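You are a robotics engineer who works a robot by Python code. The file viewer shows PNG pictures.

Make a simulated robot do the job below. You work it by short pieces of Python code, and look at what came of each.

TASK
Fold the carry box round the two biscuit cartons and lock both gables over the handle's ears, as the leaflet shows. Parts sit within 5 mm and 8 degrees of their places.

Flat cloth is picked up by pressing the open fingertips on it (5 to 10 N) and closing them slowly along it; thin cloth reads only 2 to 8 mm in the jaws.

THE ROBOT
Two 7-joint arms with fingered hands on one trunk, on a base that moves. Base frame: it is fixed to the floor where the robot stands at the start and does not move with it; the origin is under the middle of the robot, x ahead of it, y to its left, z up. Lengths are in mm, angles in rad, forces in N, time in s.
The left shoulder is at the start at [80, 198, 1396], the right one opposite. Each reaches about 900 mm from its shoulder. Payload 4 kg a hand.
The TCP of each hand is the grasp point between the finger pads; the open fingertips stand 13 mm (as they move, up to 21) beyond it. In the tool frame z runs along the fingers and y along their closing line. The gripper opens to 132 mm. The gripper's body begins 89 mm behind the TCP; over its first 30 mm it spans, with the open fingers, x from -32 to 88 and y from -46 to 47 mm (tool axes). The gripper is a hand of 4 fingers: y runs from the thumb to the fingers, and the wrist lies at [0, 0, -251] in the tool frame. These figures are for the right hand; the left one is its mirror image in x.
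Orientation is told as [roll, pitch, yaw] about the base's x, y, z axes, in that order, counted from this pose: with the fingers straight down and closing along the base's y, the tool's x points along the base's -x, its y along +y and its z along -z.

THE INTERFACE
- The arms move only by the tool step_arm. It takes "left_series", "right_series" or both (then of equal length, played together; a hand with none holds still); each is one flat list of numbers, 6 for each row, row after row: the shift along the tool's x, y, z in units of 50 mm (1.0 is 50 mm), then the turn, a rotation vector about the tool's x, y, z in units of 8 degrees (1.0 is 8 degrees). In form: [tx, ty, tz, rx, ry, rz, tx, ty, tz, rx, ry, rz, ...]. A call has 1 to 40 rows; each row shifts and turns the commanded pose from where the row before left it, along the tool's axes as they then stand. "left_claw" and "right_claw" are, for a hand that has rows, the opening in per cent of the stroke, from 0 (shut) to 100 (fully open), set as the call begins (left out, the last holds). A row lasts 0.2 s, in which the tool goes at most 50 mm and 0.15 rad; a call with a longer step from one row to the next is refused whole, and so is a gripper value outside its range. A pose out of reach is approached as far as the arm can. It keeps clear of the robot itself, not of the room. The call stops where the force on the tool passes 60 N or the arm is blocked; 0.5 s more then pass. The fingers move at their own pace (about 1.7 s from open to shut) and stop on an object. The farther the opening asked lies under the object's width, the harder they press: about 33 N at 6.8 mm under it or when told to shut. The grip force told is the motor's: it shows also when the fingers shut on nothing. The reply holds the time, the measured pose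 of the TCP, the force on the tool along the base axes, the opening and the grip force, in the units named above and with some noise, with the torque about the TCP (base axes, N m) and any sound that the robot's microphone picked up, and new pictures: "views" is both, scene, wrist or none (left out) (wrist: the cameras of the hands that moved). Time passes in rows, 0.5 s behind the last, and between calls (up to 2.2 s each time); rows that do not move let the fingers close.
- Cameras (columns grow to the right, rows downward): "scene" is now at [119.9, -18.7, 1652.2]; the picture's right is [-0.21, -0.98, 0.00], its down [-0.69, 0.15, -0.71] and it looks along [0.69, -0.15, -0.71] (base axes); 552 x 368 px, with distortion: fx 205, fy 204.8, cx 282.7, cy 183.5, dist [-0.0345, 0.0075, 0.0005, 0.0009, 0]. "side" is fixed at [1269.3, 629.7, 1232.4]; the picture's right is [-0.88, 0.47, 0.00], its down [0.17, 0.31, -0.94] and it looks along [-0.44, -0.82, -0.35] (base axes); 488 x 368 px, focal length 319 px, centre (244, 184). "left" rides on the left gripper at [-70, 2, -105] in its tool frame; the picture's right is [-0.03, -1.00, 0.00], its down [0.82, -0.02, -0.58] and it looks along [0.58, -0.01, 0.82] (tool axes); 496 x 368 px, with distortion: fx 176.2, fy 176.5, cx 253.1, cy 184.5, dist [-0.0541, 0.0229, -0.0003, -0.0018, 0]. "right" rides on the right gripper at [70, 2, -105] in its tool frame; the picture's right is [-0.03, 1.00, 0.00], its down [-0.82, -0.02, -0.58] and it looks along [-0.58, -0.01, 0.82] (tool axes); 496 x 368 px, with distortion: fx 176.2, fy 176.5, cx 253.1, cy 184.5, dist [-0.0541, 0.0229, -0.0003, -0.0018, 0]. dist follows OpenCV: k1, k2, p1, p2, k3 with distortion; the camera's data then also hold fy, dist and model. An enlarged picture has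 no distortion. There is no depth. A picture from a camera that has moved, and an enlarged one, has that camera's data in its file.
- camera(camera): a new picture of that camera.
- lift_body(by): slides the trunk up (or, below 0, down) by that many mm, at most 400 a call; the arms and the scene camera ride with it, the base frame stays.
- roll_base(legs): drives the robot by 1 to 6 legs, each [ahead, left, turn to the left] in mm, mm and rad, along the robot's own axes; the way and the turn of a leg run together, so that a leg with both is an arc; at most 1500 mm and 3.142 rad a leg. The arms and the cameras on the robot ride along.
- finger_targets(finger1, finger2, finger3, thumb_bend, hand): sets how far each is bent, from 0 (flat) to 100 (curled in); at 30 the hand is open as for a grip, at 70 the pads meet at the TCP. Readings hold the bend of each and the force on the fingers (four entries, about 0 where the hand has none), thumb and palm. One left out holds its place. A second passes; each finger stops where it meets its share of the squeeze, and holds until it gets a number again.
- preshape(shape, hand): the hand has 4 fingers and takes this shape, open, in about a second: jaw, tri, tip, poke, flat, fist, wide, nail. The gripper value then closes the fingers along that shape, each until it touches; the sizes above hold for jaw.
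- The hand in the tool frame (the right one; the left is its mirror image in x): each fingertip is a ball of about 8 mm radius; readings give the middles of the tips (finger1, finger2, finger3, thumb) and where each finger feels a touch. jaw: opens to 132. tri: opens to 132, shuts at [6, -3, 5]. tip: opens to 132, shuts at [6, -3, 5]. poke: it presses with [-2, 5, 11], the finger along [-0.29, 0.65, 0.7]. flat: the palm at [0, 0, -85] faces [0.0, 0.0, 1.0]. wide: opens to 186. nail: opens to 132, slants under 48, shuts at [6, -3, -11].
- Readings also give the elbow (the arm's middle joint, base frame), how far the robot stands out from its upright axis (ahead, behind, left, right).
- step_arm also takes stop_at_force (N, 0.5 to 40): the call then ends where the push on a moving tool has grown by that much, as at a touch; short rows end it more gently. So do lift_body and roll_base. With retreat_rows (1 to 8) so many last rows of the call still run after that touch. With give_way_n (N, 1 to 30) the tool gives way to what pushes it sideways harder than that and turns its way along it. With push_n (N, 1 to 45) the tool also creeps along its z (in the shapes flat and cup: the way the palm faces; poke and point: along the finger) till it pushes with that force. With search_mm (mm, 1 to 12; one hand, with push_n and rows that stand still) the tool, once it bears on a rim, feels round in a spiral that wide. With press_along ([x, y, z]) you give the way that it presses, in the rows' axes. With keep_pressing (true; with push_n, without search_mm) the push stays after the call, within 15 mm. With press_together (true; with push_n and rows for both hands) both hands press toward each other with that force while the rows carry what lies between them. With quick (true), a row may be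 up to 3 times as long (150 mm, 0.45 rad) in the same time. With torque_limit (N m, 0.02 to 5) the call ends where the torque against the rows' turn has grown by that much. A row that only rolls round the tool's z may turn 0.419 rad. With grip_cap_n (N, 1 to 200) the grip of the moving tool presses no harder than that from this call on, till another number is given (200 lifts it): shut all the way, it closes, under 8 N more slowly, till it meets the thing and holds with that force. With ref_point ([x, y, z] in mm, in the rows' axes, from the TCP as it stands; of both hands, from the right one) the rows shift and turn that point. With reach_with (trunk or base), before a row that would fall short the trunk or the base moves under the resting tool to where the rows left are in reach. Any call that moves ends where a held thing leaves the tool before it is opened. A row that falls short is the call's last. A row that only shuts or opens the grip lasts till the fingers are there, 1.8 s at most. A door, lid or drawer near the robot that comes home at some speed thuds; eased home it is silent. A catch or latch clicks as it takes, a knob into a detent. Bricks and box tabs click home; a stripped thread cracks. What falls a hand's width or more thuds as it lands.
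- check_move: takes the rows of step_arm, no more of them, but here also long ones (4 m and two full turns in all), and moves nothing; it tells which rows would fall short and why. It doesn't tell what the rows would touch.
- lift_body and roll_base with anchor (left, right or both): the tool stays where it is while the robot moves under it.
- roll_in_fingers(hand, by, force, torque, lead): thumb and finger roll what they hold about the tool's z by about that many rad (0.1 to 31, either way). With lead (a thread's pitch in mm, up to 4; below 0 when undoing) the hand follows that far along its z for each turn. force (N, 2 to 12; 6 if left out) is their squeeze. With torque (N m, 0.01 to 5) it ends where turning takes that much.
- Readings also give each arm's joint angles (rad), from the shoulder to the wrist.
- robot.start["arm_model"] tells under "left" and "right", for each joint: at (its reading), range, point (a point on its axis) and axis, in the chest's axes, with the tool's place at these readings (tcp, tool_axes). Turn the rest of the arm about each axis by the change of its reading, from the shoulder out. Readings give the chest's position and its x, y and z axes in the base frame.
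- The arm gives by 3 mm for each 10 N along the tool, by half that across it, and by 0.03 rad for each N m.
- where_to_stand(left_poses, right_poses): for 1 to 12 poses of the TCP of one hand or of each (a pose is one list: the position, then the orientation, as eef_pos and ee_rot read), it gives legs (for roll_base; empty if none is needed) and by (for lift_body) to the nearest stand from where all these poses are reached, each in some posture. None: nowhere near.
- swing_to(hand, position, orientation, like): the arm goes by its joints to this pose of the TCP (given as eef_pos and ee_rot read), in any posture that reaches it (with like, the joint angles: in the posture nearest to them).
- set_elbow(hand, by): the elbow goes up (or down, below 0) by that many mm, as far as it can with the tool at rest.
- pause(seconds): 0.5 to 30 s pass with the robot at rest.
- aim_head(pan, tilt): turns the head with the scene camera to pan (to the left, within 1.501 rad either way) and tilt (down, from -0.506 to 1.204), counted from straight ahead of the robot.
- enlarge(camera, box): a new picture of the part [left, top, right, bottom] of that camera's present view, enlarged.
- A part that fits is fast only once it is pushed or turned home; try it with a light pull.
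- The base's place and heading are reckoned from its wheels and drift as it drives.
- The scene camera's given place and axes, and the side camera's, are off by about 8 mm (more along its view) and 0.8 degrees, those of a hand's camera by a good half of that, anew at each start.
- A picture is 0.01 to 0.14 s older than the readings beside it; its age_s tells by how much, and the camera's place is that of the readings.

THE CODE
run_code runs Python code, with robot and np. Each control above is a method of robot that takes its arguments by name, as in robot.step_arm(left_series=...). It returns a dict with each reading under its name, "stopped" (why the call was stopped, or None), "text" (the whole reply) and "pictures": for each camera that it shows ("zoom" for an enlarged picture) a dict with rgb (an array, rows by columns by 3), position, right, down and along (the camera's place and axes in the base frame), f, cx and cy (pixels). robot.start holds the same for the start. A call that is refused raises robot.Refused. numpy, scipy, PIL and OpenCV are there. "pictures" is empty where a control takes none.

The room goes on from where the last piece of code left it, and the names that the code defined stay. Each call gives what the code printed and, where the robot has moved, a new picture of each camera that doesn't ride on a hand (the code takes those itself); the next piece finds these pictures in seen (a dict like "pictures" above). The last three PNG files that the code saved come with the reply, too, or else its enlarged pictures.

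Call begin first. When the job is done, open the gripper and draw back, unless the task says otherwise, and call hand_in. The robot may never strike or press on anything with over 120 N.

Request:
begin()

```text
The code runs in /workdir/runs/start0.
time_s: 0.0
left_eef_pos: [489.5, 189.5, 986.2]
left_ee_rot: [-0.001, 0.001, 0.0]
left_wrist_force: [0.0, -0.3, 0.0]
left_torque: [-0.04, -0.02, 0.04]
left_gripper_width: 131.9
left_grasp_force: 0.0
left_shape: jaw
left_bend: [30.0, 30.0, 30.0, 30.0]
left_finger forces: [0.1, 0.0, 0.0, 0.1, 0.0, 0.0]
left_fingertips: [[-18.0, 73.5, 5.3], [17.4, 74.2, 5.4], [18.0, -73.7, 5.2], [-18.5, -73.9, 5.2]]
left_joint angles: [-0.021, -0.108, 0.843, 1.323, 1.862, 2.845, -2.829]
left_elbow: [200.6, 194.5, 1125.4]
right_eef_pos: [412.6, -203.9, 1048.4]
right_ee_rot: [0.0, 0.0, 0.0]
right_wrist_force: [0.8, 0.2, 0.6]
right_torque: [-0.02, 0.0, -0.01]
right_gripper_width: 131.8
right_grasp_force: 0.1
right_shape: jaw
right_bend: [30.0, 30.0, 30.0, 30.0]
right_finger forces: [0.0, 0.1, 0.1, 0.1, 0.0, 0.0]
right_fingertips: [[18.0, 73.8, 5.1], [-18.4, 74.6, 5.6], [-18.2, -74.0, 5.1], [17.5, -74.5, 5.2]]
right_joint angles: [0.017, -0.703, 1.581, 1.183, 1.847, 2.861, 0.258]
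right_elbow: [123.3, -197.4, 1188.3]
trunk travel left (down, up): [-805.0, 35.0]
robot x, y, heading: [1.5, 3.5, 0.002]
stands out: [584.0, 275.0, 275.0, 286.0]
chest position: [2.6, 0.0, 1395.3]
chest axes: [[1.0, 0.0, -0.0017], [0.0, 1.0, 0.0], [0.0017, 0.0, 1.0]]
head pan, tilt: [-0.211, 0.782]
at 0 s; pictures: scene, side
```

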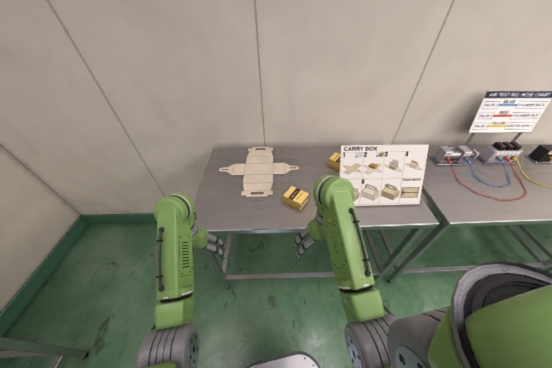

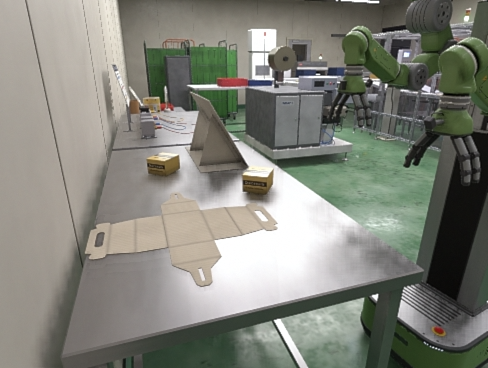

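```python
r=robot.enlarge(camera="scene", box=[335,135,435,212])
print(r['text'])
r=robot.enlarge(camera="scene", box=[205,135,345,220])
r=robot.enlarge(camera="side", box=[70,140,300,300])
print(robot.start.keys())
print(robot.start['arm_model'])
```

```text
4.75 times; it has an f, cx and cy of its own
dict_keys(['stopped', 'text', 'time_s', 'left_eef_pos', 'left_ee_rot', 'left_wrist_force', 'left_torque', 'left_gripper_width', 'left_grasp_force', 'left_shape', 'left_bend', 'left_finger forces', 'left_fingertips', 'left_joint angles', 'left_elbow', 'right_eef_pos', 'right_ee_rot', 'right_wrist_force', 'right_torque', 'right_gripper_width', 'right_grasp_force', 'right_shape', 'right_bend', 'right_finger forces', 'right_fingertips', 'right_joint angles', 'right_elbow', 'trunk travel left (down, up)', 'robot x, y, heading', 'stands out', 'chest position', 'chest axes', 'head pan, tilt', 'pictures', 'arm_model'])
{'left': {'at': [-0.02164, -0.10821, 0.84247, 1.32331, 1.86192, 2.84454, -2.82883], 'range': [[-1.8675, 1.8675], [-1.15192, 2.16421], [-0.45379, 1.65806], [0.03491, 2.56563], [-2.86234, 2.86234], [-2.86234, 2.86234], [-3.00197, 3.00197]], 'point': [[77.4, 197.6, 100.3], [77.6, 197.6, 0.3], [59.8, 198.0, -166.7], [199.2, 195.0, -267.0], [302.3, 192.7, -253.0], [485.4, 188.8, -155.6], [485.6, 188.7, -225.6]], 'axis': [[-0.0017, 0.0, 1.0], [-0.0216, -0.9998, 0.0], [-0.0216, -0.9998, 0.0], [-0.0216, -0.9998, 0.0], [-0.8828, 0.0191, -0.4694], [-0.8254, 0.2664, 0.4977], [-0.0029, 0.0004, 1.0]], 'slides': [False, False, False, False, False, False, False], 'tcp': [486.2, 188.7, -407.0], 'tool_axes': [[-1.0, -0.0003, -0.0029], [-0.0003, 1.0, -0.0004], [0.0029, -0.0004, -1.0]]}, 'right': {'at': [0.01745, -0.70302, 1.58162, 1.18316, 1.84691, 2.86025, 0.25883], 'range': [[-1.8675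, 1.8675], [-1.15192, 2.16421], [-0.45379, 1.65806], [0.03491, 2.56563], [-2.86234, 2.86234], [-2.86234, 2.86234], [-3.00197, 3.00197]], 'point': [[77.4, -197.5, 100.3], [77.6, -197.5, 0.3], [-30.7, -195.6, -128.0], [121.7, -198.2, -207.2], [224.7, -200.0, -192.7], [407.5, -203.2, -94.6], [407.7, -203.2, -164.6]], 'axis': [[0.0017, 0.0, -1.0], [-0.0175, -0.9998, 0.0], [-0.0175, -0.9998, 0.0], [-0.0175, -0.9998, 0.0], [0.8808, -0.0154, 0.4731], [0.8388, 0.2214, -0.4973], [0.0034, 0.0002, -1.0]], 'slides': [False, False, False, False, False, False, False], 'tcp': [408.3, -203.2, -345.9], 'tool_axes': [[-1.0, 0.0003, -0.0034], [0.0003, 1.0, 0.0002], [0.0034, 0.0002, -1.0]]}}
at 0 s; pictures: 002_zoom.png, 003_zoom.png, 004_zoom.png
```

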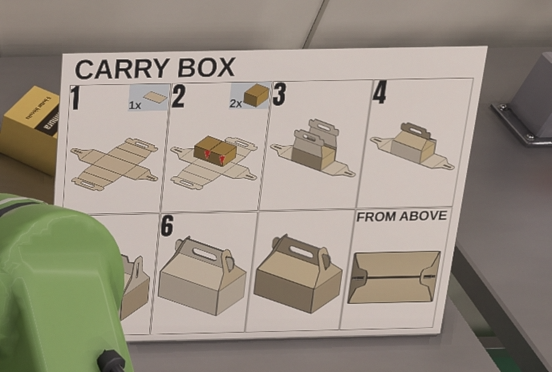

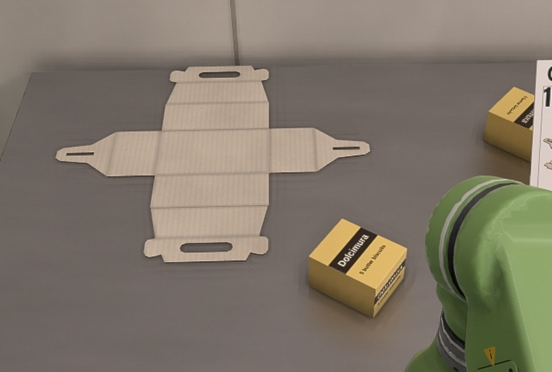

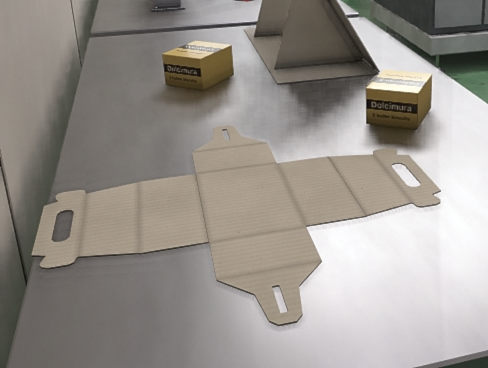

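```python
r=robot.enlarge(camera="scene", box=[342,148,392,181])
r=robot.enlarge(camera="scene", box=[378,148,428,181])
r=robot.enlarge(camera="scene", box=[358,175,424,208])
```

```text
at 0 s; pictures: 005_zoom.png, 006_zoom.png, 007_zoom.png
```

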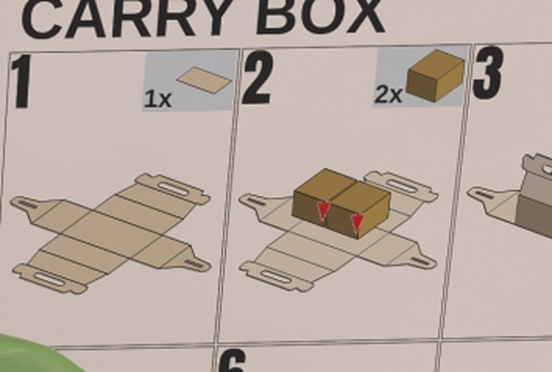

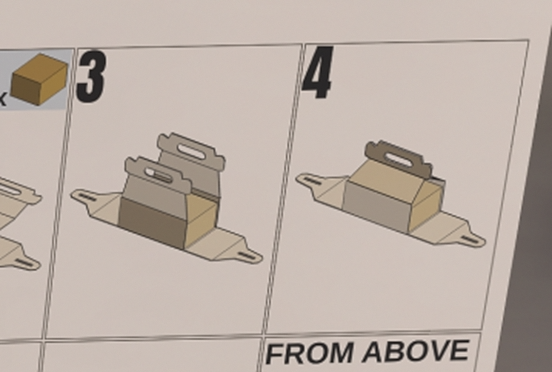

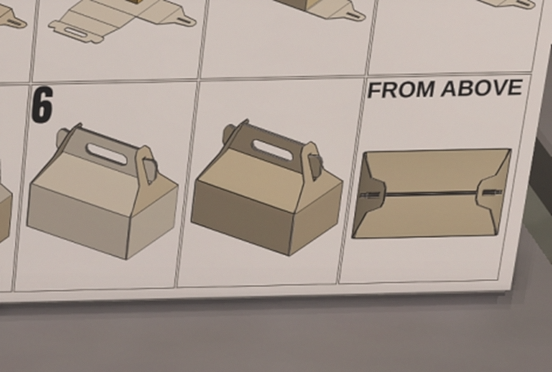

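```python
import cv2, json
from PIL import Image, ImageDraw
from scipy.spatial.transform import Rotation as Rot
np.set_printoptions(precision=2, suppress=True, linewidth=160)
def ray(p,u,v):
    fx=p['f']; fy=p.get('fy',fx)
    if p.get('dist') is not None:
        K=np.array([[fx,0,p['cx']],[0,fy,p['cy']],[0,0,1.]])
        xy=cv2.undistortPointsIter(np.array([[[u,v]]],float),K,np.array(p['dist'],float),None,None,(cv2.TERM_CRITERIA_COUNT|cv2.TERM_CRITERIA_EPS,100,1e-9))[0,0]
    else:
        xy=np.array([(u-p['cx'])/fx,(v-p['cy'])/fy])
    d=np.array(p['right'])*xy[0]+np.array(p['down'])*xy[1]+np.array(p['along'])
    return np.array(p['position'],float), d/np.linalg.norm(d)
def proj(p,P):
    P=np.atleast_2d(np.array(P,float))-np.array(p['position'])
    c=np.stack([P@np.array(p['right']),P@np.array(p['down']),P@np.array(p['along'])],1)
    fx=p['f']; fy=p.get('fy',fx)
    x=c[:,0]/c[:,2]; y=c[:,1]/c[:,2]
    if p.get('dist') is not None:
        k1,k2,p1,p2,k3=p['dist']; r2=x*x+y*y
        g=1+k1*r2+k2*r2**2+k3*r2**3
        x,y=x*g+2*p1*x*y+p2*(r2+2*x*x), y*g+p1*(r2+2*y*y)+2*p2*x*y
    return np.stack([fx*x+p['cx'],fy*y+p['cy']],1)
def onz(p,u,v,z):
    o,d=ray(p,u,v); return o+d*(z-o[2])/d[2]
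def tri(obs):
    A=np.zeros((3,3)); b=np.zeros(3); R=[]
    for p,u,v in obs:
        o,d=ray(p,u,v); M=np.eye(3)-np.outer(d,d); A+=M; b+=M@o; R.append((o,M))
    X=np.linalg.solve(A,b)
    return X,[round(float(np.linalg.norm(M@(X-o))),1) for o,M in R]
z1=robot.enlarge(camera="scene", box=[205,135,345,220])['pictures']['zoom']
z2=robot.enlarge(camera="side", box=[70,140,300,300])['pictures']['zoom']
print({k:v for k,v in z1.items() if k!='rgb'})
print({k:v for k,v in robot.start['pictures']['scene'].items() if k!='rgb'})
for a,b in [((163,130),(210,243)),((270,129),(196,173)),((270,173),(277,163)),((156,176),(306,224)),((56,155),(284,323)),((370,148),(223,127))]:
    print(tri([(z1,*a),(z2,*b)]))
```

```text
{'position': array([ 119.9,  -18.7, 1652.2]), 'right': array([-0.21, -0.98,  0.  ]), 'down': array([-0.69,  0.15, -0.71]), 'along': array([ 0.69, -0.15, -0.71]), 'f': 803.6, 'cx': 306.8, 'cy': 209.9, 'age_s': 0.031}
{'position': array([ 119.9,  -18.7, 1652.2]), 'right': array([-0.21, -0.98,  0.  ]), 'down': array([-0.69,  0.15, -0.71]), 'along': array([ 0.69, -0.15, -0.71]), 'f': 205.0, 'cx': 282.7, 'cy': 183.5, 'fy': 204.8, 'dist': array([-0.03,  0.01,  0.  ,  0.  ,  0.  ]), 'model': 'radial', 'age_s': 0.031}
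(array([1126.46,   -2.1 ,  846.96]), [5.3, 5.3])
(array([1095.38, -168.58,  848.28]), [2.7, 2.7])
(array([ 992.91, -149.42,  848.19]), [3.7, 3.7])
(array([1022.03,   16.31,  848.76]), [3.2, 3.2])
(array([1104.85,  161.23,  846.74]), [2.5, 2.5])
(array([1017.89, -310.06,  846.94]), [3.8, 3.8])
at 0 s; pictures: 008_zoom.png, 009_zoom.png
```

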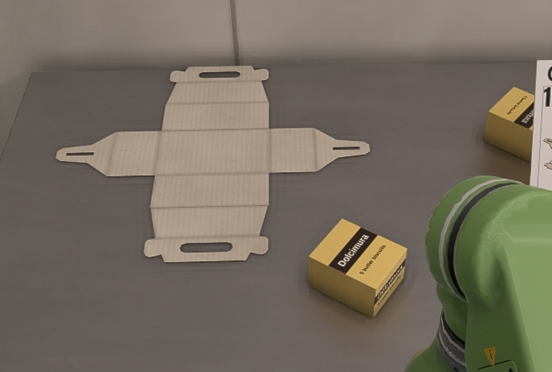

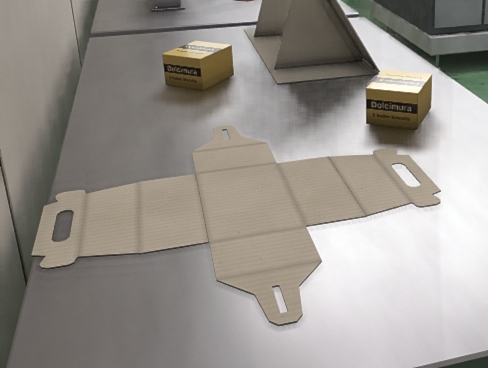

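```python
def ortho(p,z,xr,yr,s=1.5,grid=50,name=None):
    # image: up = +x, left = +y
    xs=np.arange(xr[1],xr[0],-1/s); ys=np.arange(yr[1],yr[0],-1/s)
    X,Y=np.meshgrid(xs,ys,indexing='ij')
    uv=proj(p,np.stack([X.ravel(),Y.ravel(),np.full(X.size,z)],1)).astype(np.float32)
    im=cv2.remap(np.ascontiguousarray(p['rgb']).astype(np.uint8),uv[:,0].reshape(X.shape),uv[:,1].reshape(X.shape),cv2.INTER_CUBIC)
    if grid:
        for x in range(int(np.ceil(xr[0]/grid))*grid,int(xr[1]),grid):
            v=int((xr[1]-x)*s); cv2.line(im,(0,v),(12,v),(255,0,0),1); cv2.putText(im,str(x),(13,v+4),0,0.4,(255,0,0),1)
            for y in range(int(np.ceil(yr[0]/grid))*grid,int(yr[1]),grid):
                u=int((yr[1]-y)*s); cv2.drawMarker(im,(u,v),(0,0,255),cv2.MARKER_CROSS,5,1)
        for y in range(int(np.ceil(yr[0]/grid))*grid,int(yr[1]),grid):
            u=int((yr[1]-y)*s); cv2.putText(im,str(y),(u-14,12),0,0.4,(255,0,0),1)
    if name: Image.fromarray(im).save(name)
    return im
ortho(z1,848,(700,1350),(-550,300),1.2,name='o1.png')
ortho(z2,848,(700,1350),(-550,300),1.2,name='o2.png')
sc=robot.start['pictures']['scene']
for uv in [(190,232),(213,149),(439,224),(430,146)]: print(onz(sc,*uv,848))
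ortho(sc,848,(500,1400),(-1200,500),0.6,grid=100,name='o3.png');
```

```text
[693.92 286.96 848.  ]
[1331.76  201.17  848.  ]
[ 491.37 -851.4   848.  ]
[ 1057.73 -1268.33   848.  ]
at 0 s; pictures: o1.png, o2.png, o3.png
```

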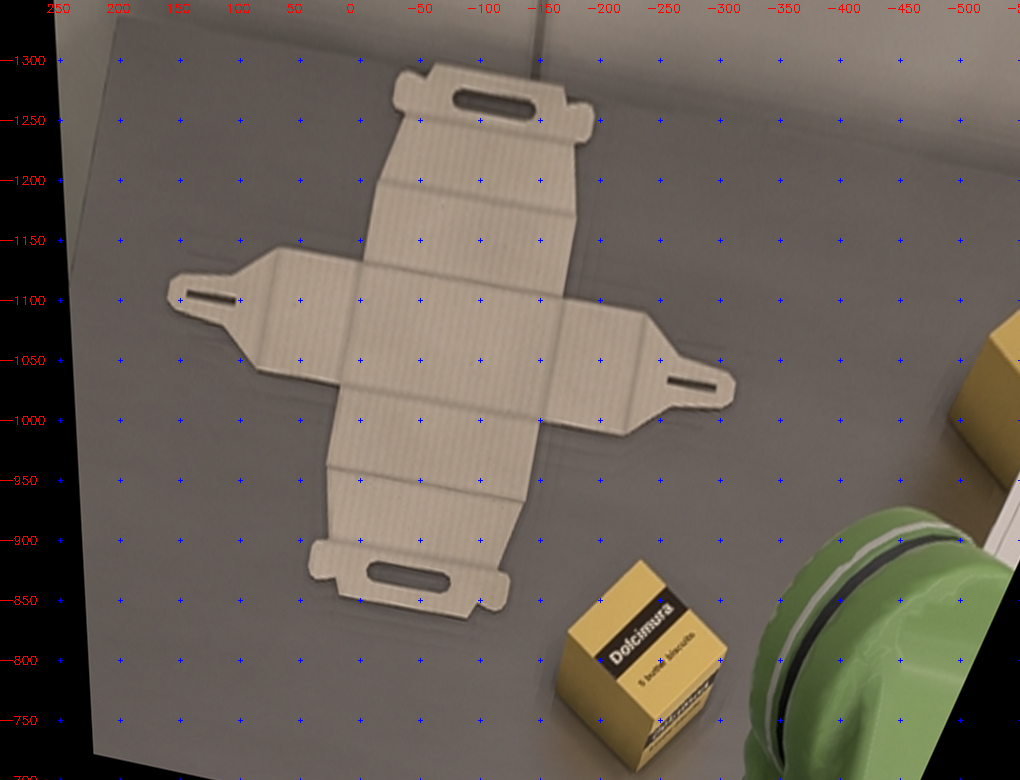

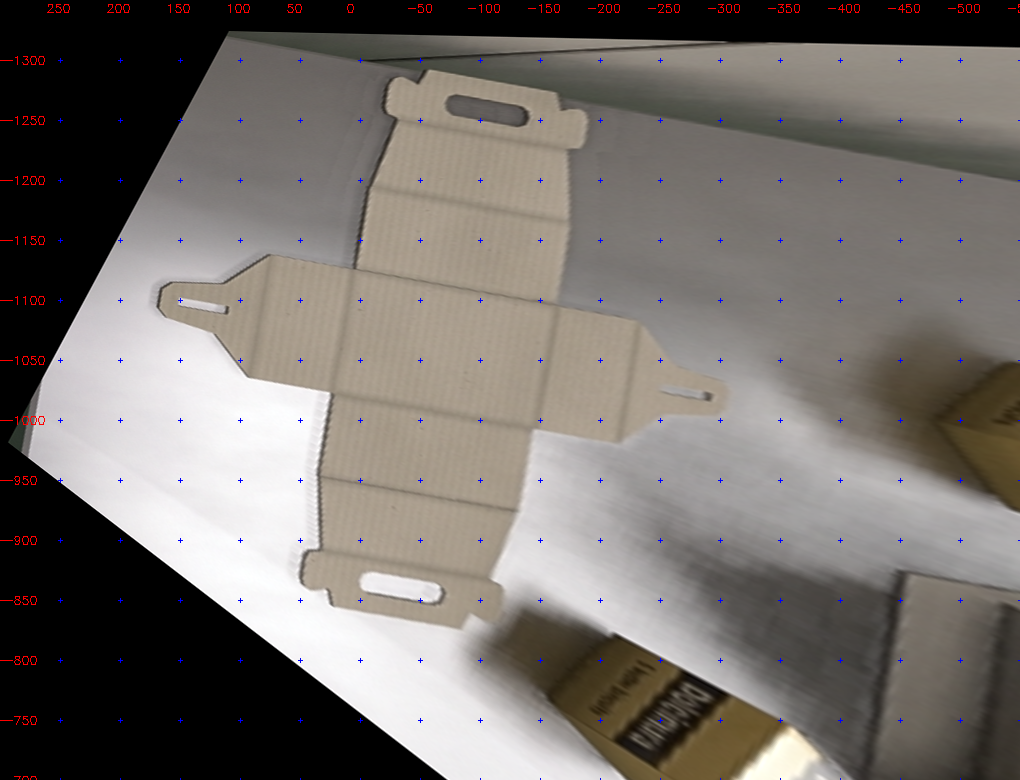

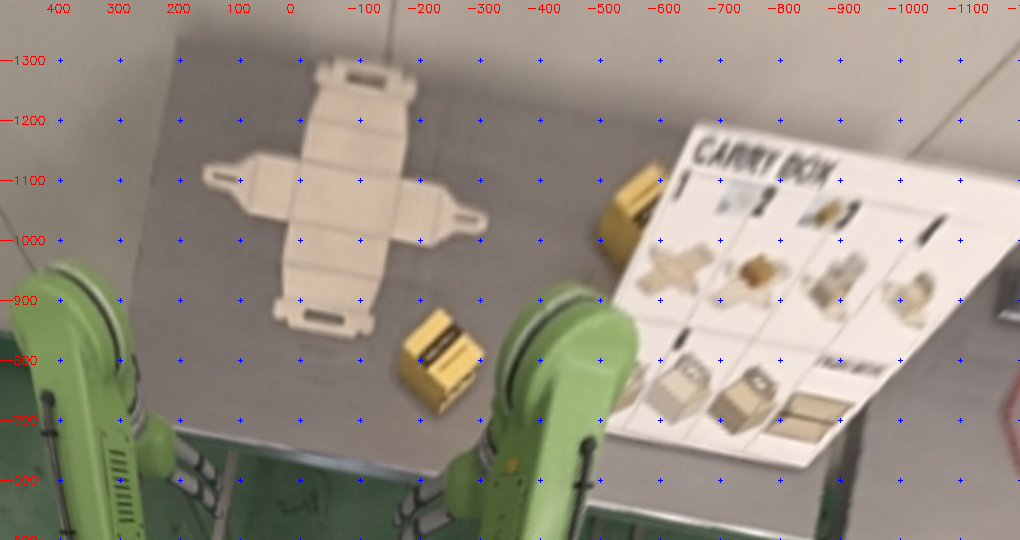

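```python
R0=np.diag([-1.,1.,-1.])
def e2R(e): return Rot.from_euler('xyz',e).as_matrix()@R0
def R2e(R): return Rot.from_matrix(R@R0).as_euler('xyz')
S=dict(robot.start)
def upd(r):
    for k,v in r.items():
        if k not in('pictures','text'): S[k]=v
    return r
def pose(h): return np.array(S[h+'_eef_pos'],float), e2R(S[h+'_ee_rot'])
r=upd(robot.aim_head(pan=0,tilt=1.15))
Image.fromarray(r['pictures']['scene']['rgb']).resize((1104,736),Image.LANCZOS).save('a.png')
r=robot.enlarge(camera="side", box=[250,130,488,368]); Image.fromarray(r['pictures']['zoom']['rgb']).save('b.png')
```

```text
at 1 s; pictures: scene, side, a.png, b.png
```

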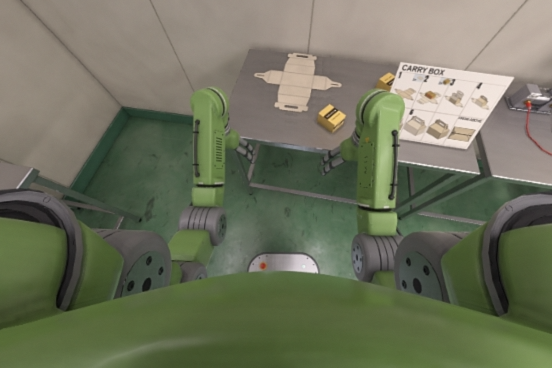

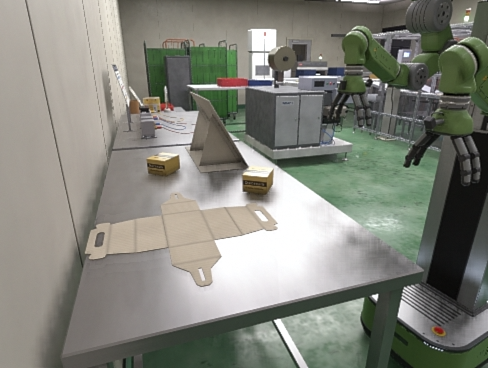

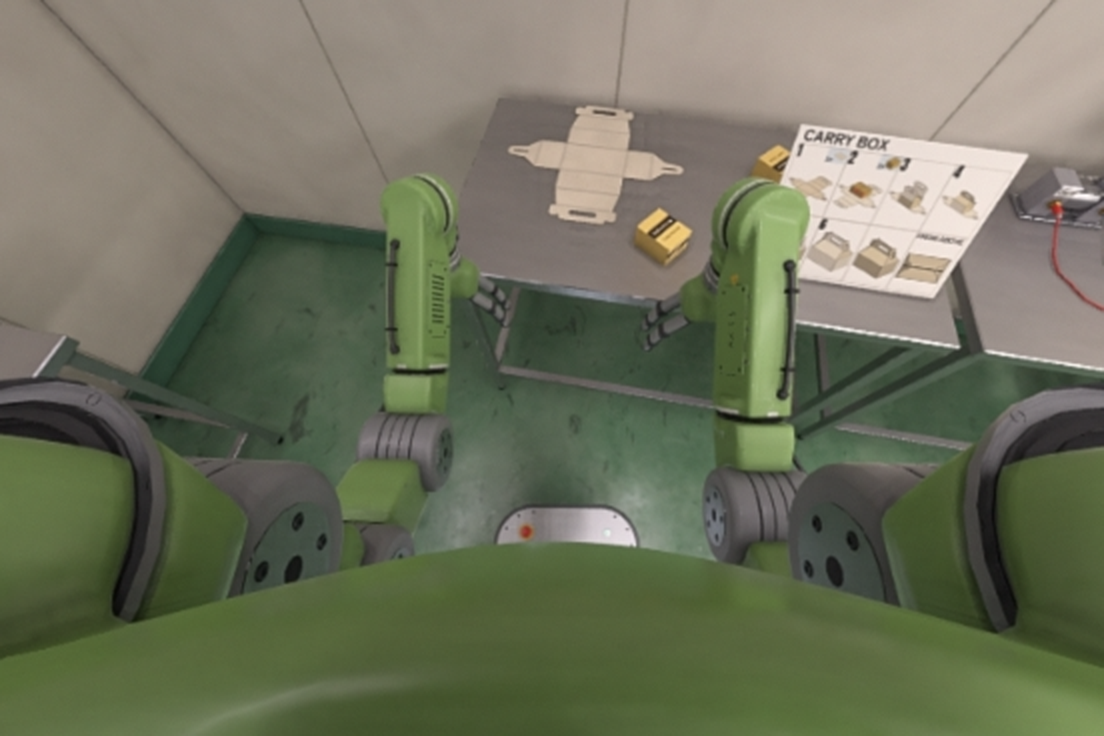

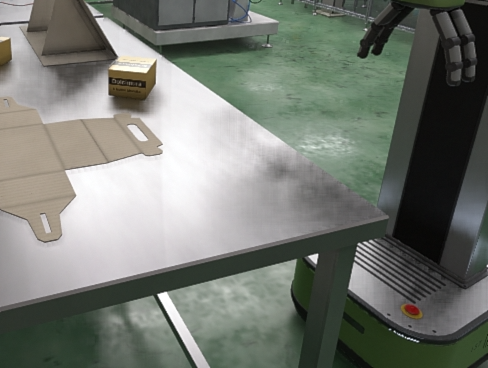

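```python
r=upd(robot.roll_base(legs=[[0,0,-0.178],[390,60,0]]))
print(r['text'])
r=upd(robot.aim_head(pan=0,tilt=0.95))
for c in ['left','right']:
    p=robot.camera(camera=c)['pictures'][c]; Image.fromarray(p['rgb']).resize((992,736),Image.LANCZOS).save(c+'.png')
```

```text
time_s: 9.2
left_eef_pos: [900.5, 90.0, 987.1]
left_ee_rot: [0.0, 0.001, -0.178]
left_wrist_force: [-0.3, 0.5, 0.2]
left_torque: [-0.01, -0.02, -0.03]
left_gripper_width: 131.9
left_grasp_force: 0.1
left_shape: jaw
left_bend: [30.0, 30.0, 30.0, 30.0]
left_finger forces: [0.0, 0.1, 0.0, 0.1, 0.0, 0.1]
left_fingertips: [[-18.0, 73.5, 5.3], [17.4, 74.2, 5.4], [18.0, -73.7, 5.2], [-18.5, -73.9, 5.2]]
left_joint angles: [-0.021, -0.108, 0.846, 1.319, 1.861, 2.847, -2.831]
left_elbow: [619.5, 147.5, 1126.4]
right_eef_pos: [754.2, -281.2, 1046.6]
right_ee_rot: [-0.001, 0.001, -0.179]
right_wrist_force: [0.1, -0.1, -0.2]
right_torque: [0.0, -0.02, 0.05]
right_gripper_width: 131.8
right_grasp_force: 0.0
right_shape: jaw
right_bend: [30.0, 30.0, 30.0, 30.0]
right_finger forces: [0.1, 0.0, 0.0, 0.0, 0.1, 0.1]
right_fingertips: [[18.0, 73.8, 5.1], [-18.4, 74.6, 5.6], [-18.2, -74.0, 5.1], [17.5, -74.5, 5.2]]
right_joint angles: [0.017, -0.702, 1.583, 1.18, 1.847, 2.861, 0.258]
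right_elbow: [472.7, -225.3, 1189.6]
trunk travel left (down, up): [-805.0, 35.0]
robot x, y, heading: [384.7, -9.8, -0.178]
stands out: [584.0, 275.0, 275.0, 286.0]
chest position: [387.8, -9.6, 1396.3]
chest axes: [[0.984, -0.1779, -0.0017], [0.1779, 0.984, 0.0], [0.0017, -0.0003, 1.0]]
head pan, tilt: [0.002, 1.15]
stops so far: 1
stopped in leg 2: the robot was blocked (the scanner: something stands in the base's way); the commanded pose is now the measured one
at 10 s; pictures: scene, side, left.png, right.png
```

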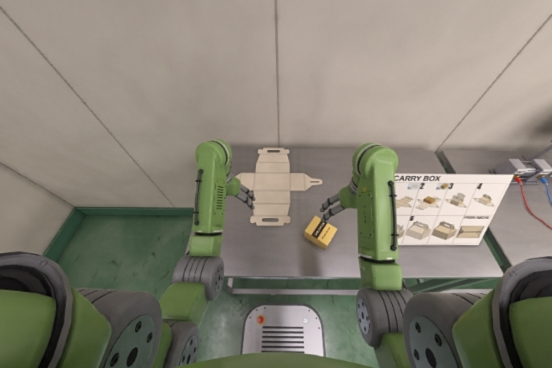

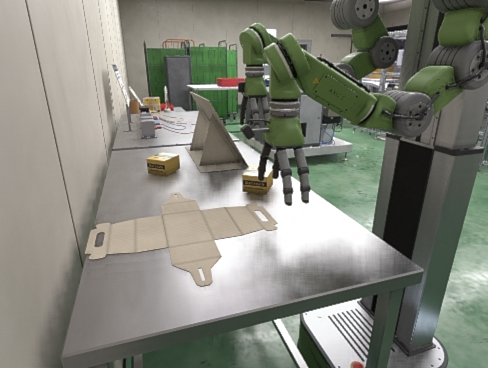

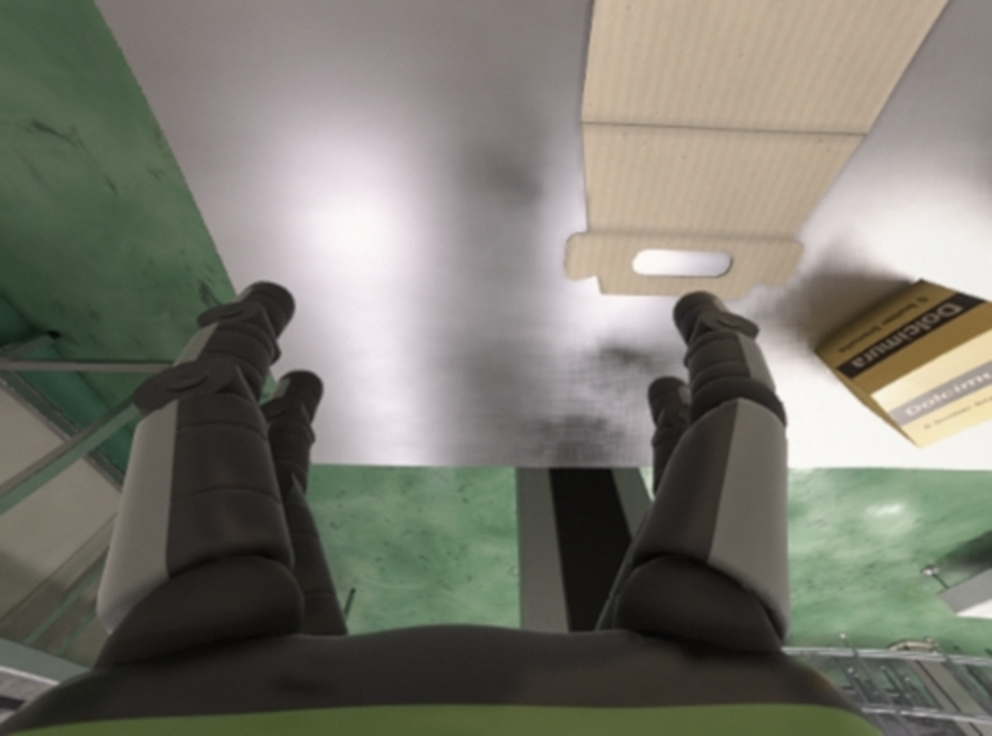

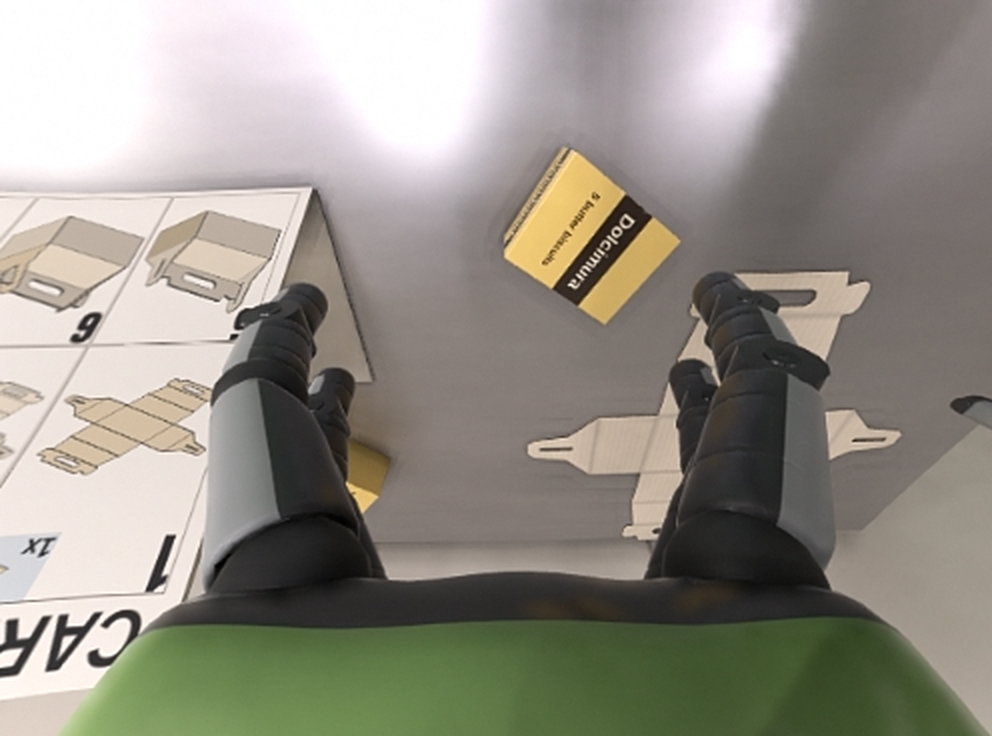

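```python
def zoom(cam,box,name=None,rot=0,scale=1):
    p=robot.enlarge(camera=cam,box=[int(b) for b in box])['pictures']['zoom']
    if name:
        im=Image.fromarray(p['rgb'])
        if scale!=1: im=im.resize((int(im.width*scale),int(im.height*scale)),Image.LANCZOS)
        im.rotate(rot,expand=True).save(name)
    return p
zoom('right',[0,85,160,190],'a.png',180,1.6)
zoom('side',[150,235,240,300],'b.png',0,1.6)
zoom('side',[215,190,295,245],'c.png',0,1.6);
```

```text
at 10 s; pictures: a.png, b.png, c.png
```

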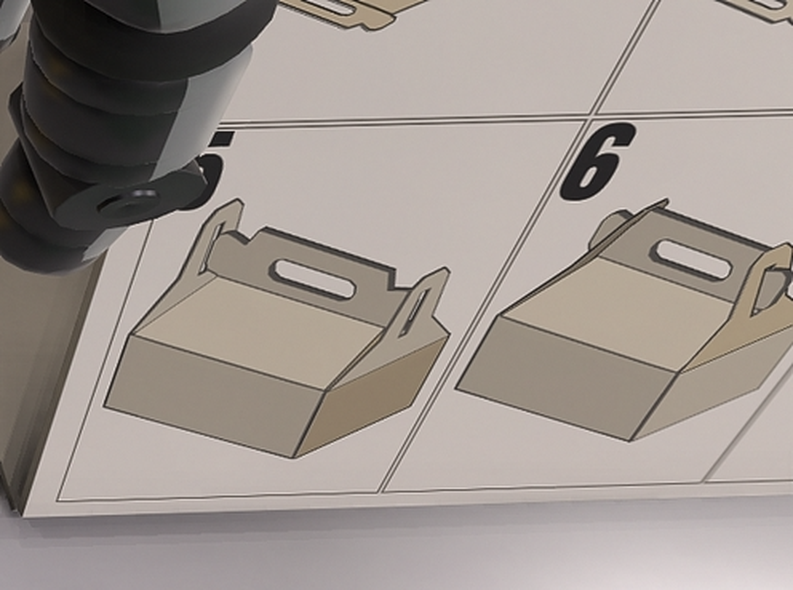

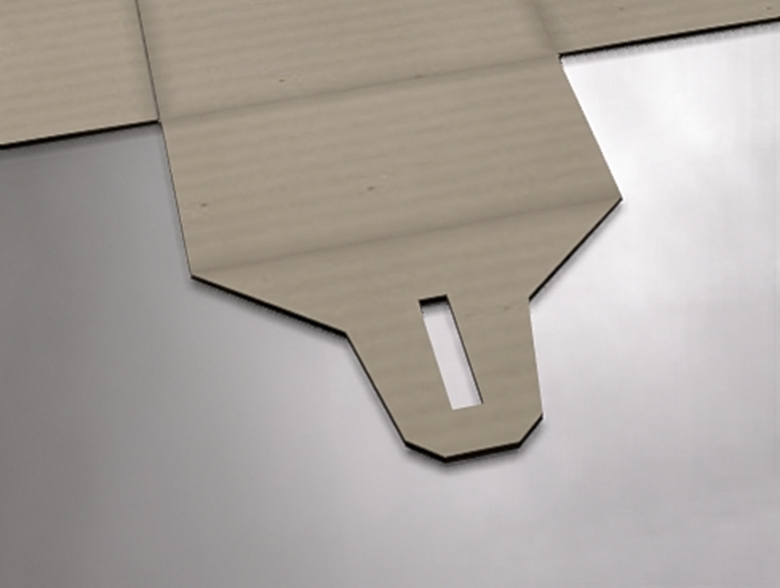

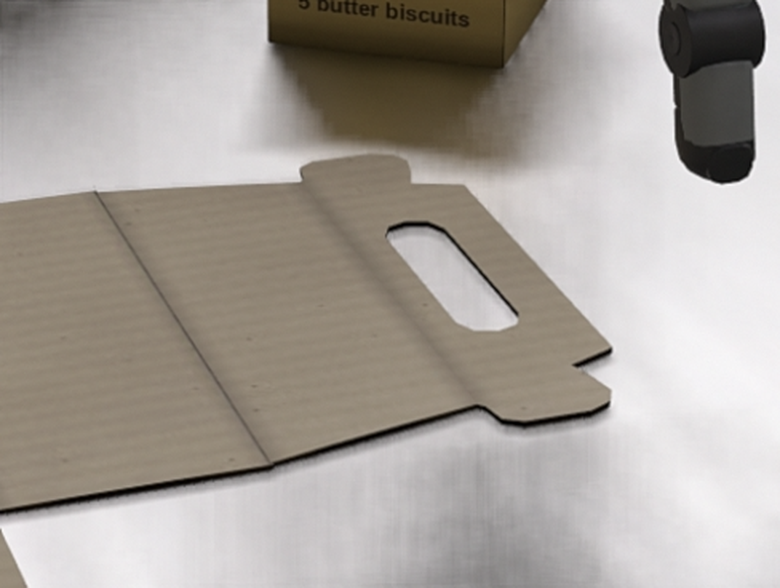

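```python
TH=-0.178
RT=Rot.from_euler('z',TH).as_matrix()   # table frame -> base
def toT(p): return RT.T@np.array(p,float)
def camT(p):
    q=dict(p)
    for k in('position','right','down','along'): q[k]=RT.T@np.array(p[k],float)
    return q
def pose(h): return toT(S[h+'_eef_pos']), RT.T@e2R(S[h+'_ee_rot'])
def E(roll=0,pitch=0,yaw=0): return e2R(np.radians([roll,pitch,yaw]))
def Rz(a): return Rot.from_euler('z',a,degrees=True).as_matrix()
def Ry(a): return Rot.from_euler('y',a,degrees=True).as_matrix()
def Rx(a): return Rot.from_euler('x',a,degrees=True).as_matrix()
C={}
def interp(p0,Ra,p1,Rb,n):
    rv=Rot.from_matrix(Ra.T@Rb).as_rotvec()
    return [(p0+(p1-p0)*i/n, Ra@Rot.from_rotvec(rv*i/n).as_matrix()) for i in range(1,n+1)]
def nrows(p0,Ra,p1,Rb,step,astep):
    return max(1,int(np.ceil(max(np.linalg.norm(p1-p0)/step, np.degrees(Rot.from_matrix(Ra.T@Rb).magnitude())/astep)-1e-6)))
def rows(p,R,seq):
    out=[]
    for q,Q in seq:
        out+=list(R.T@(q-p)/50)+list(np.degrees(Rot.from_matrix(R.T@Q).as_rotvec())/8); p,R=q,Q
    return [float(x) for x in out]
def build(tg,step,astep,cmd):
    st={h:(C[h] if cmd and h in C else pose(h)) for h in tg}
    tg={h:(t if isinstance(t,list) else [t]) for h,t in tg.items()}
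    m=max(len(t) for t in tg.values()); cur=dict(st); seq={h:[] for h in tg}
    for i in range(m):
        nx={}
        for h,t in tg.items():
            p,R=t[min(i,len(t)-1)]
            nx[h]=(cur[h][0] if p is None else np.array(p,float), cur[h][1] if R is None else R)
        n=max(nrows(*cur[h],*nx[h],step,astep) for h in tg)
        for h in tg: seq[h]+=interp(*cur[h],*nx[h],n)
        cur=nx
    return st,seq
def status(h):
    p,R=pose(h)
    print(f"{h}: p={p.round(1)} rpy={np.degrees(R2e(R)).round(1)} F={toT(S[h+'_wrist_force']).round(1)} w={S[h+'_gripper_width']} g={S[h+'_grasp_force']} ff={S[h+'_finger forces']} q={np.round(S[h+'_joint angles'],2)}")
def extra(r):
    for l in r['text'].split('\n'):
        k=l.split(':')[0]
        if k not in r or k in('sound','sounds'): 
            if not l.startswith('stops so far'): print('  >>',l)
    for k in r:
        if k not in robot.start and k not in ('pictures',): print('  ##',k,r[k])
def go(left=None,right=None,step=30,astep=7,cmd=False,lc=None,rc=None,hold=0,quiet=False,**kw):
    tg={h:t for h,t in(('left',left),('right',right)) if t is not None}
    st,seq=build(tg,step,astep,cmd)
    for h in tg: seq[h]+= [seq[h][-1]]*hold
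    N=len(next(iter(seq.values())))
    for a in range(0,N,40):
        args=dict(kw)
        for h in tg:
            args[h+'_series']=rows(*st[h],seq[h][a:a+40]); st[h]=seq[h][min(a+40,N)-1]
        if lc is not None: args['left_claw']=lc
        if rc is not None: args['right_claw']=rc
        r=upd(robot.step_arm(**args)); extra(r)
        if r['stopped']:
            for h in tg: C[h]=pose(h)
            break
        for h in tg: C[h]=st[h]
    if not quiet:
        for h in tg: status(h)
    return r
def check(left=None,right=None):
    tg={h:t for h,t in(('left',left),('right',right)) if t is not None}
    st,seq=build(tg,100,20,False)
    r=robot.check_move(**{h+'_series':rows(*st[h],seq[h]) for h in tg}); print(r['text']); return r
def cam(c,name=None,scale=2,rot=0):
    p=camT(robot.camera(camera=c)['pictures'][c])
    if name: Image.fromarray(p['rgb']).resize((int(p['rgb'].shape[1]*scale),int(p['rgb'].shape[0]*scale)),Image.LANCZOS).rotate(rot,expand=True).save(name)
    return p
def zoom(c,box,name=None,rot=0,scale=1):
    p=camT(robot.enlarge(camera=c,box=[int(round(b)) for b in box])['pictures']['zoom'])
    if name:
        im=Image.fromarray(p['rgb'])
        if scale!=1: im=im.resize((int(im.width*scale),int(im.height*scale)),Image.LANCZOS)
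        im.rotate(rot,expand=True).save(name)
    return p
status('left'); status('right')
check(left=[([880,290,1060],E(0,0,90)),([900,290,1060],E(0,0,179))])
check(right=([1000,50,1060],E(0,0,0)))
check(right=([1200,110,900],E(0,0,0)))
```

```text
left: p=[870.3 248.  987.1] rpy=[0.  0.1 0. ] F=[ 0.8  1.  -0.2] w=131.9 g=0.0 ff=[0.0, 0.0, 0.1, 0.0, 0.0, 0.0] q=[-0.02 -0.11  0.85  1.32  1.86  2.85 -2.83]
right: p=[ 792.1 -143.2 1046.6] rpy=[-0.1  0.1 -0.1] F=[ 0.  -0.1 -0.9] w=131.8 g=0.1 ff=[0.0, 0.1, 0.1, 0.0, 0.1, 0.1] q=[ 0.02 -0.7   1.58  1.18  1.85  2.86  0.26]
every row is in reach
left fingertips at the last pose, as now bent (base frame): [[904.0, 57.0, 1056.0], [940.0, 50.0, 1056.0], [968.0, 195.0, 1056.0], [933.0, 202.0, 1056.0]]
every row is in reach
right fingertips at the last pose, as now bent (base frame): [[988.0, -53.0, 1057.0], [1023.0, -59.0, 1057.0], [997.0, -205.0, 1057.0], [962.0, -199.0, 1057.0]]
right hand would fall short: row 4, 5, 6 (row 4: the arm is stretched; short by 7.0 mm and 0.0 rad; no clear posture reaches the last pose from here; it does with the base 200.0 mm ahead and 0.0 to the left and the trunk moved by -150.0; with reach_with the robot looks for a place from which the rows are in reach)
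right fingertips at the last pose, as now bent (base frame): [[1196.0, -29.0, 898.0], [1231.0, -36.0, 898.0], [1205.0, -181.0, 897.0], [1170.0, -175.0, 897.0]]
at 10 s; pictures: scene, side
```

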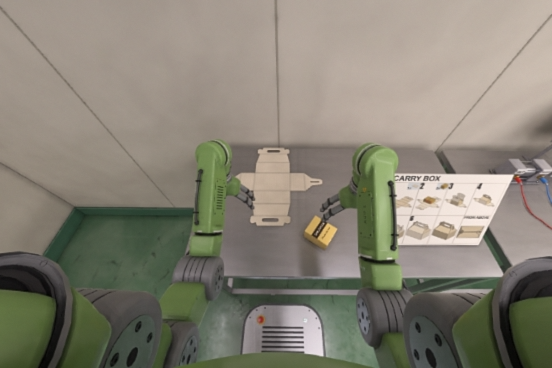

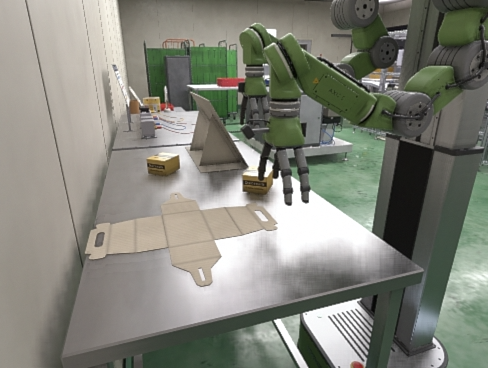

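```python
AM=robot.start['arm_model']
def chest():
    return toT(S['chest position']), RT.T@np.array(S['chest axes']).T
def fk(h,q,ch=None,pts=False):
    m=AM[h]; Rr=np.eye(3); t=np.zeros(3); P=[]
    for i in range(7):
        a=np.array(m['axis'][i]); a=a/np.linalg.norm(a); c=np.array(m['point'][i])
        P.append(Rr@c+t)
        Ri=Rot.from_rotvec(a*(q[i]-m['at'][i])).as_matrix()
        t=t+Rr@(c-Ri@c); Rr=Rr@Ri
    cp,cR=ch or chest()
    p=cR@(Rr@np.array(m['tcp'])+t)+cp; R=cR@Rr@np.array(m['tool_axes']).T
    if pts: return p,R,np.array([cR@x+cp for x in P])
    return p,R
for h in('left','right'):
    p,R,P=fk(h,S[h+'_joint angles'],pts=True); print(p,np.degrees(R2e(R)),pose(h)[0]); print(P)
print(chest())
go(left=([850,330,1060],E(0,0,0)),right=([1020,60,1030],E(0,0,0)))
V=[]
V.append(cam('right','a.png'))
```

```text
[869.18 247.43 988.83] [-0.09  0.   -0.02] [870.34 248.02 987.1 ]
[[ 461.11  256.74 1496.47]
 [ 461.14  256.74 1396.47]
 [ 443.09  257.14 1229.49]
 [ 582.68  254.1  1129.48]
 [ 685.81  251.78 1143.25]
 [ 869.12  247.84 1240.23]
 [ 869.12  247.65 1170.23]]
[ 791.06 -144.   1049.74] [ 0.05 -0.04 -0.01] [ 792.07 -143.22 1046.6 ]
[[ 460.77 -138.34 1496.47]
 [ 460.8  -138.34 1396.47]
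 [ 352.41 -136.4  1268.24]
 [ 504.86 -139.07 1189.15]
 [ 607.89 -140.91 1203.39]
 [ 790.92 -144.18 1301.04]
 [ 790.94 -144.13 1231.04]]
(array([ 383.37,   59.22, 1396.3 ]), array([[ 1.,  0.,  0.],
       [-0.,  1.,  0.],
       [-0.,  0.,  1.]]))
  ## left joints allow a turn about the tool's z of [0.0, -5.934]
  ## right joints allow a turn about the tool's z of [1.92, -4.189]
  ## stops so far 1
left: p=[ 850.   330.4 1059.6] rpy=[-0.1  0.1  0. ] F=[-0.   0.1  0.4] w=131.9 g=0.1 ff=[0.1, 0.0, 0.0, 0.1, 0.1, 0.1] q=[ 0.19 -0.37  1.46  0.96  1.91  2.8  -3.  ]
right: p=[1020.4   59.5 1031.7] rpy=[-0.1 -0.1 -0.1] F=[-0.4  0.9  1.1] w=131.8 g=0.0 ff=[0.0, 0.0, 0.0, 0.0, 0.0, 0.0] q=[-0.34  0.77  0.42  0.6   2.35  2.22  1.12]
at 14 s; pictures: scene, side, a.png
```

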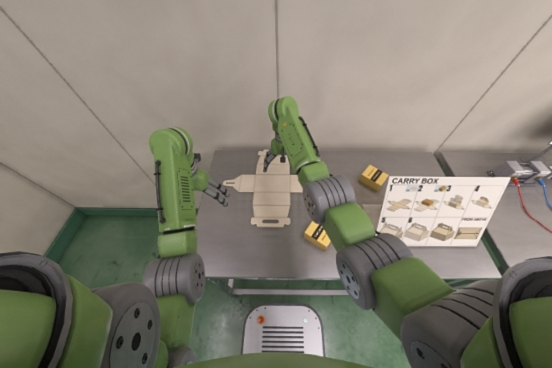

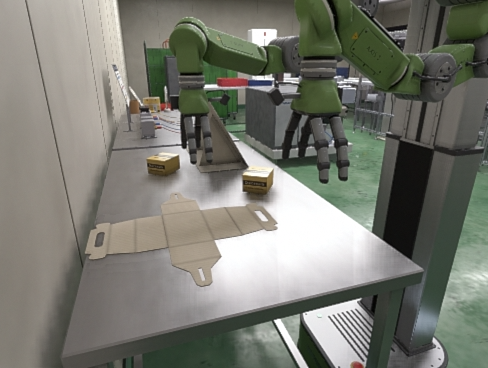

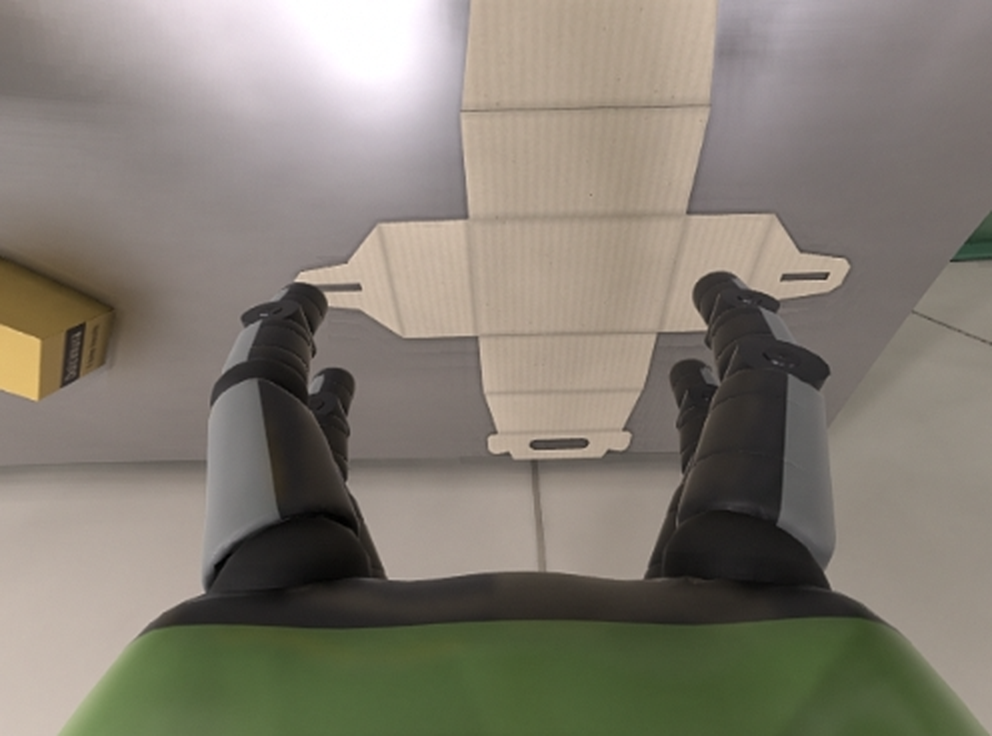

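```python
import time
def extra(r):
    for l in r['text'].split('\n'):
        k=l.split(':')[0]
        if k not in r or 'sound' in k or 'heard' in k: 
            if not l.startswith('stops so far'): print('  >>',l)
def zoomat(c,P,half=30,name=None,rot=0,scale=1,base=None):
    p=base or cam(c); uv=proj(p,P); H,W=p['rgb'].shape[:2]
    lo=uv.min(0)-half; hi=uv.max(0)+half
    cx,cy=(lo+hi)/2; w=max(hi[0]-lo[0],(hi[1]-lo[1])*W/H); w=min(w,W); h=w*H/W
    l=np.clip(cx-w/2,0,W-w); t=np.clip(cy-h/2,0,H-h)
    return zoom(c,[l,t,l+w,t+h],name,rot,scale)
t0=time.time()
za=zoom('right',[140,40,440,260])
print(time.time()-t0, za['rgb'].shape, za['f'])
ortho(za,850,(900,1320),(-150,370),2,name='o1.png');
```

```text
0.9727914333343506 (369, 496, 3) 281.6
at 14 s; pictures: o1.png
```

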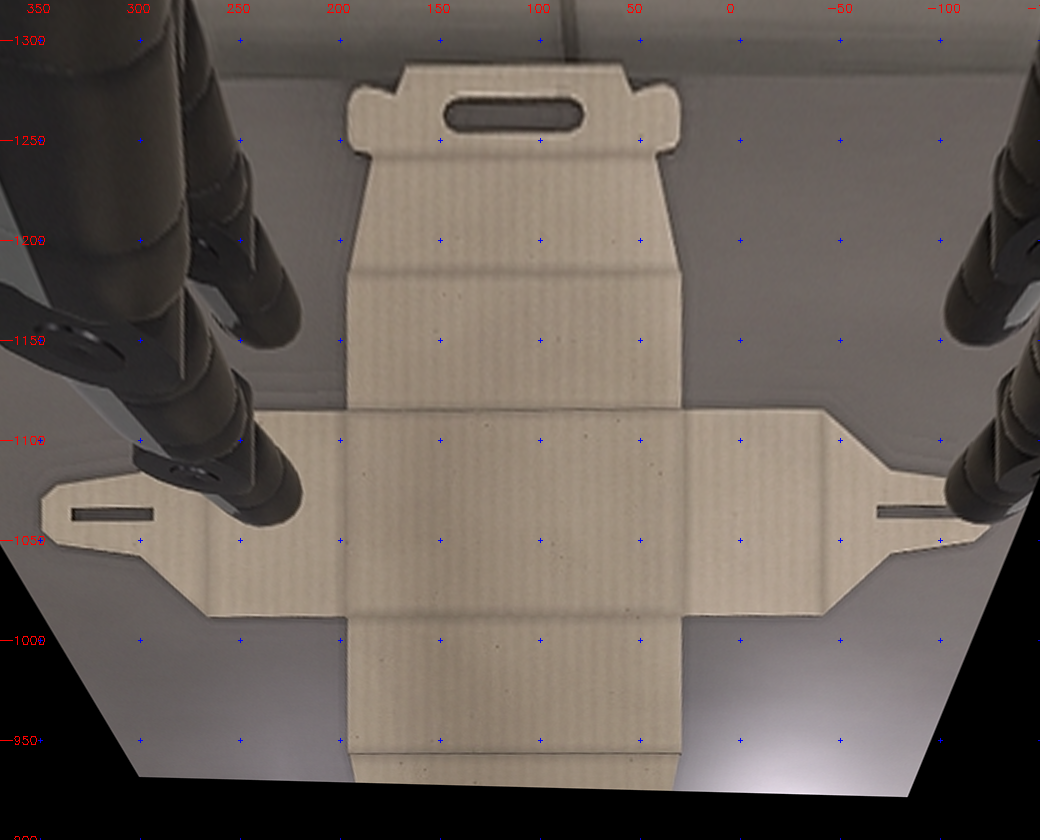

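```python
pl=cam('left','a.png')
ps=zoom('side',[270,170,488,368],'b.png',scale=2)
print(ps['rgb'].shape)
pc=zoom('scene',[190,250,350,368],'c.png',scale=1.6)
```

```text
(368, 488, 3)
at 14 s; pictures: a.png, b.png, c.png
```

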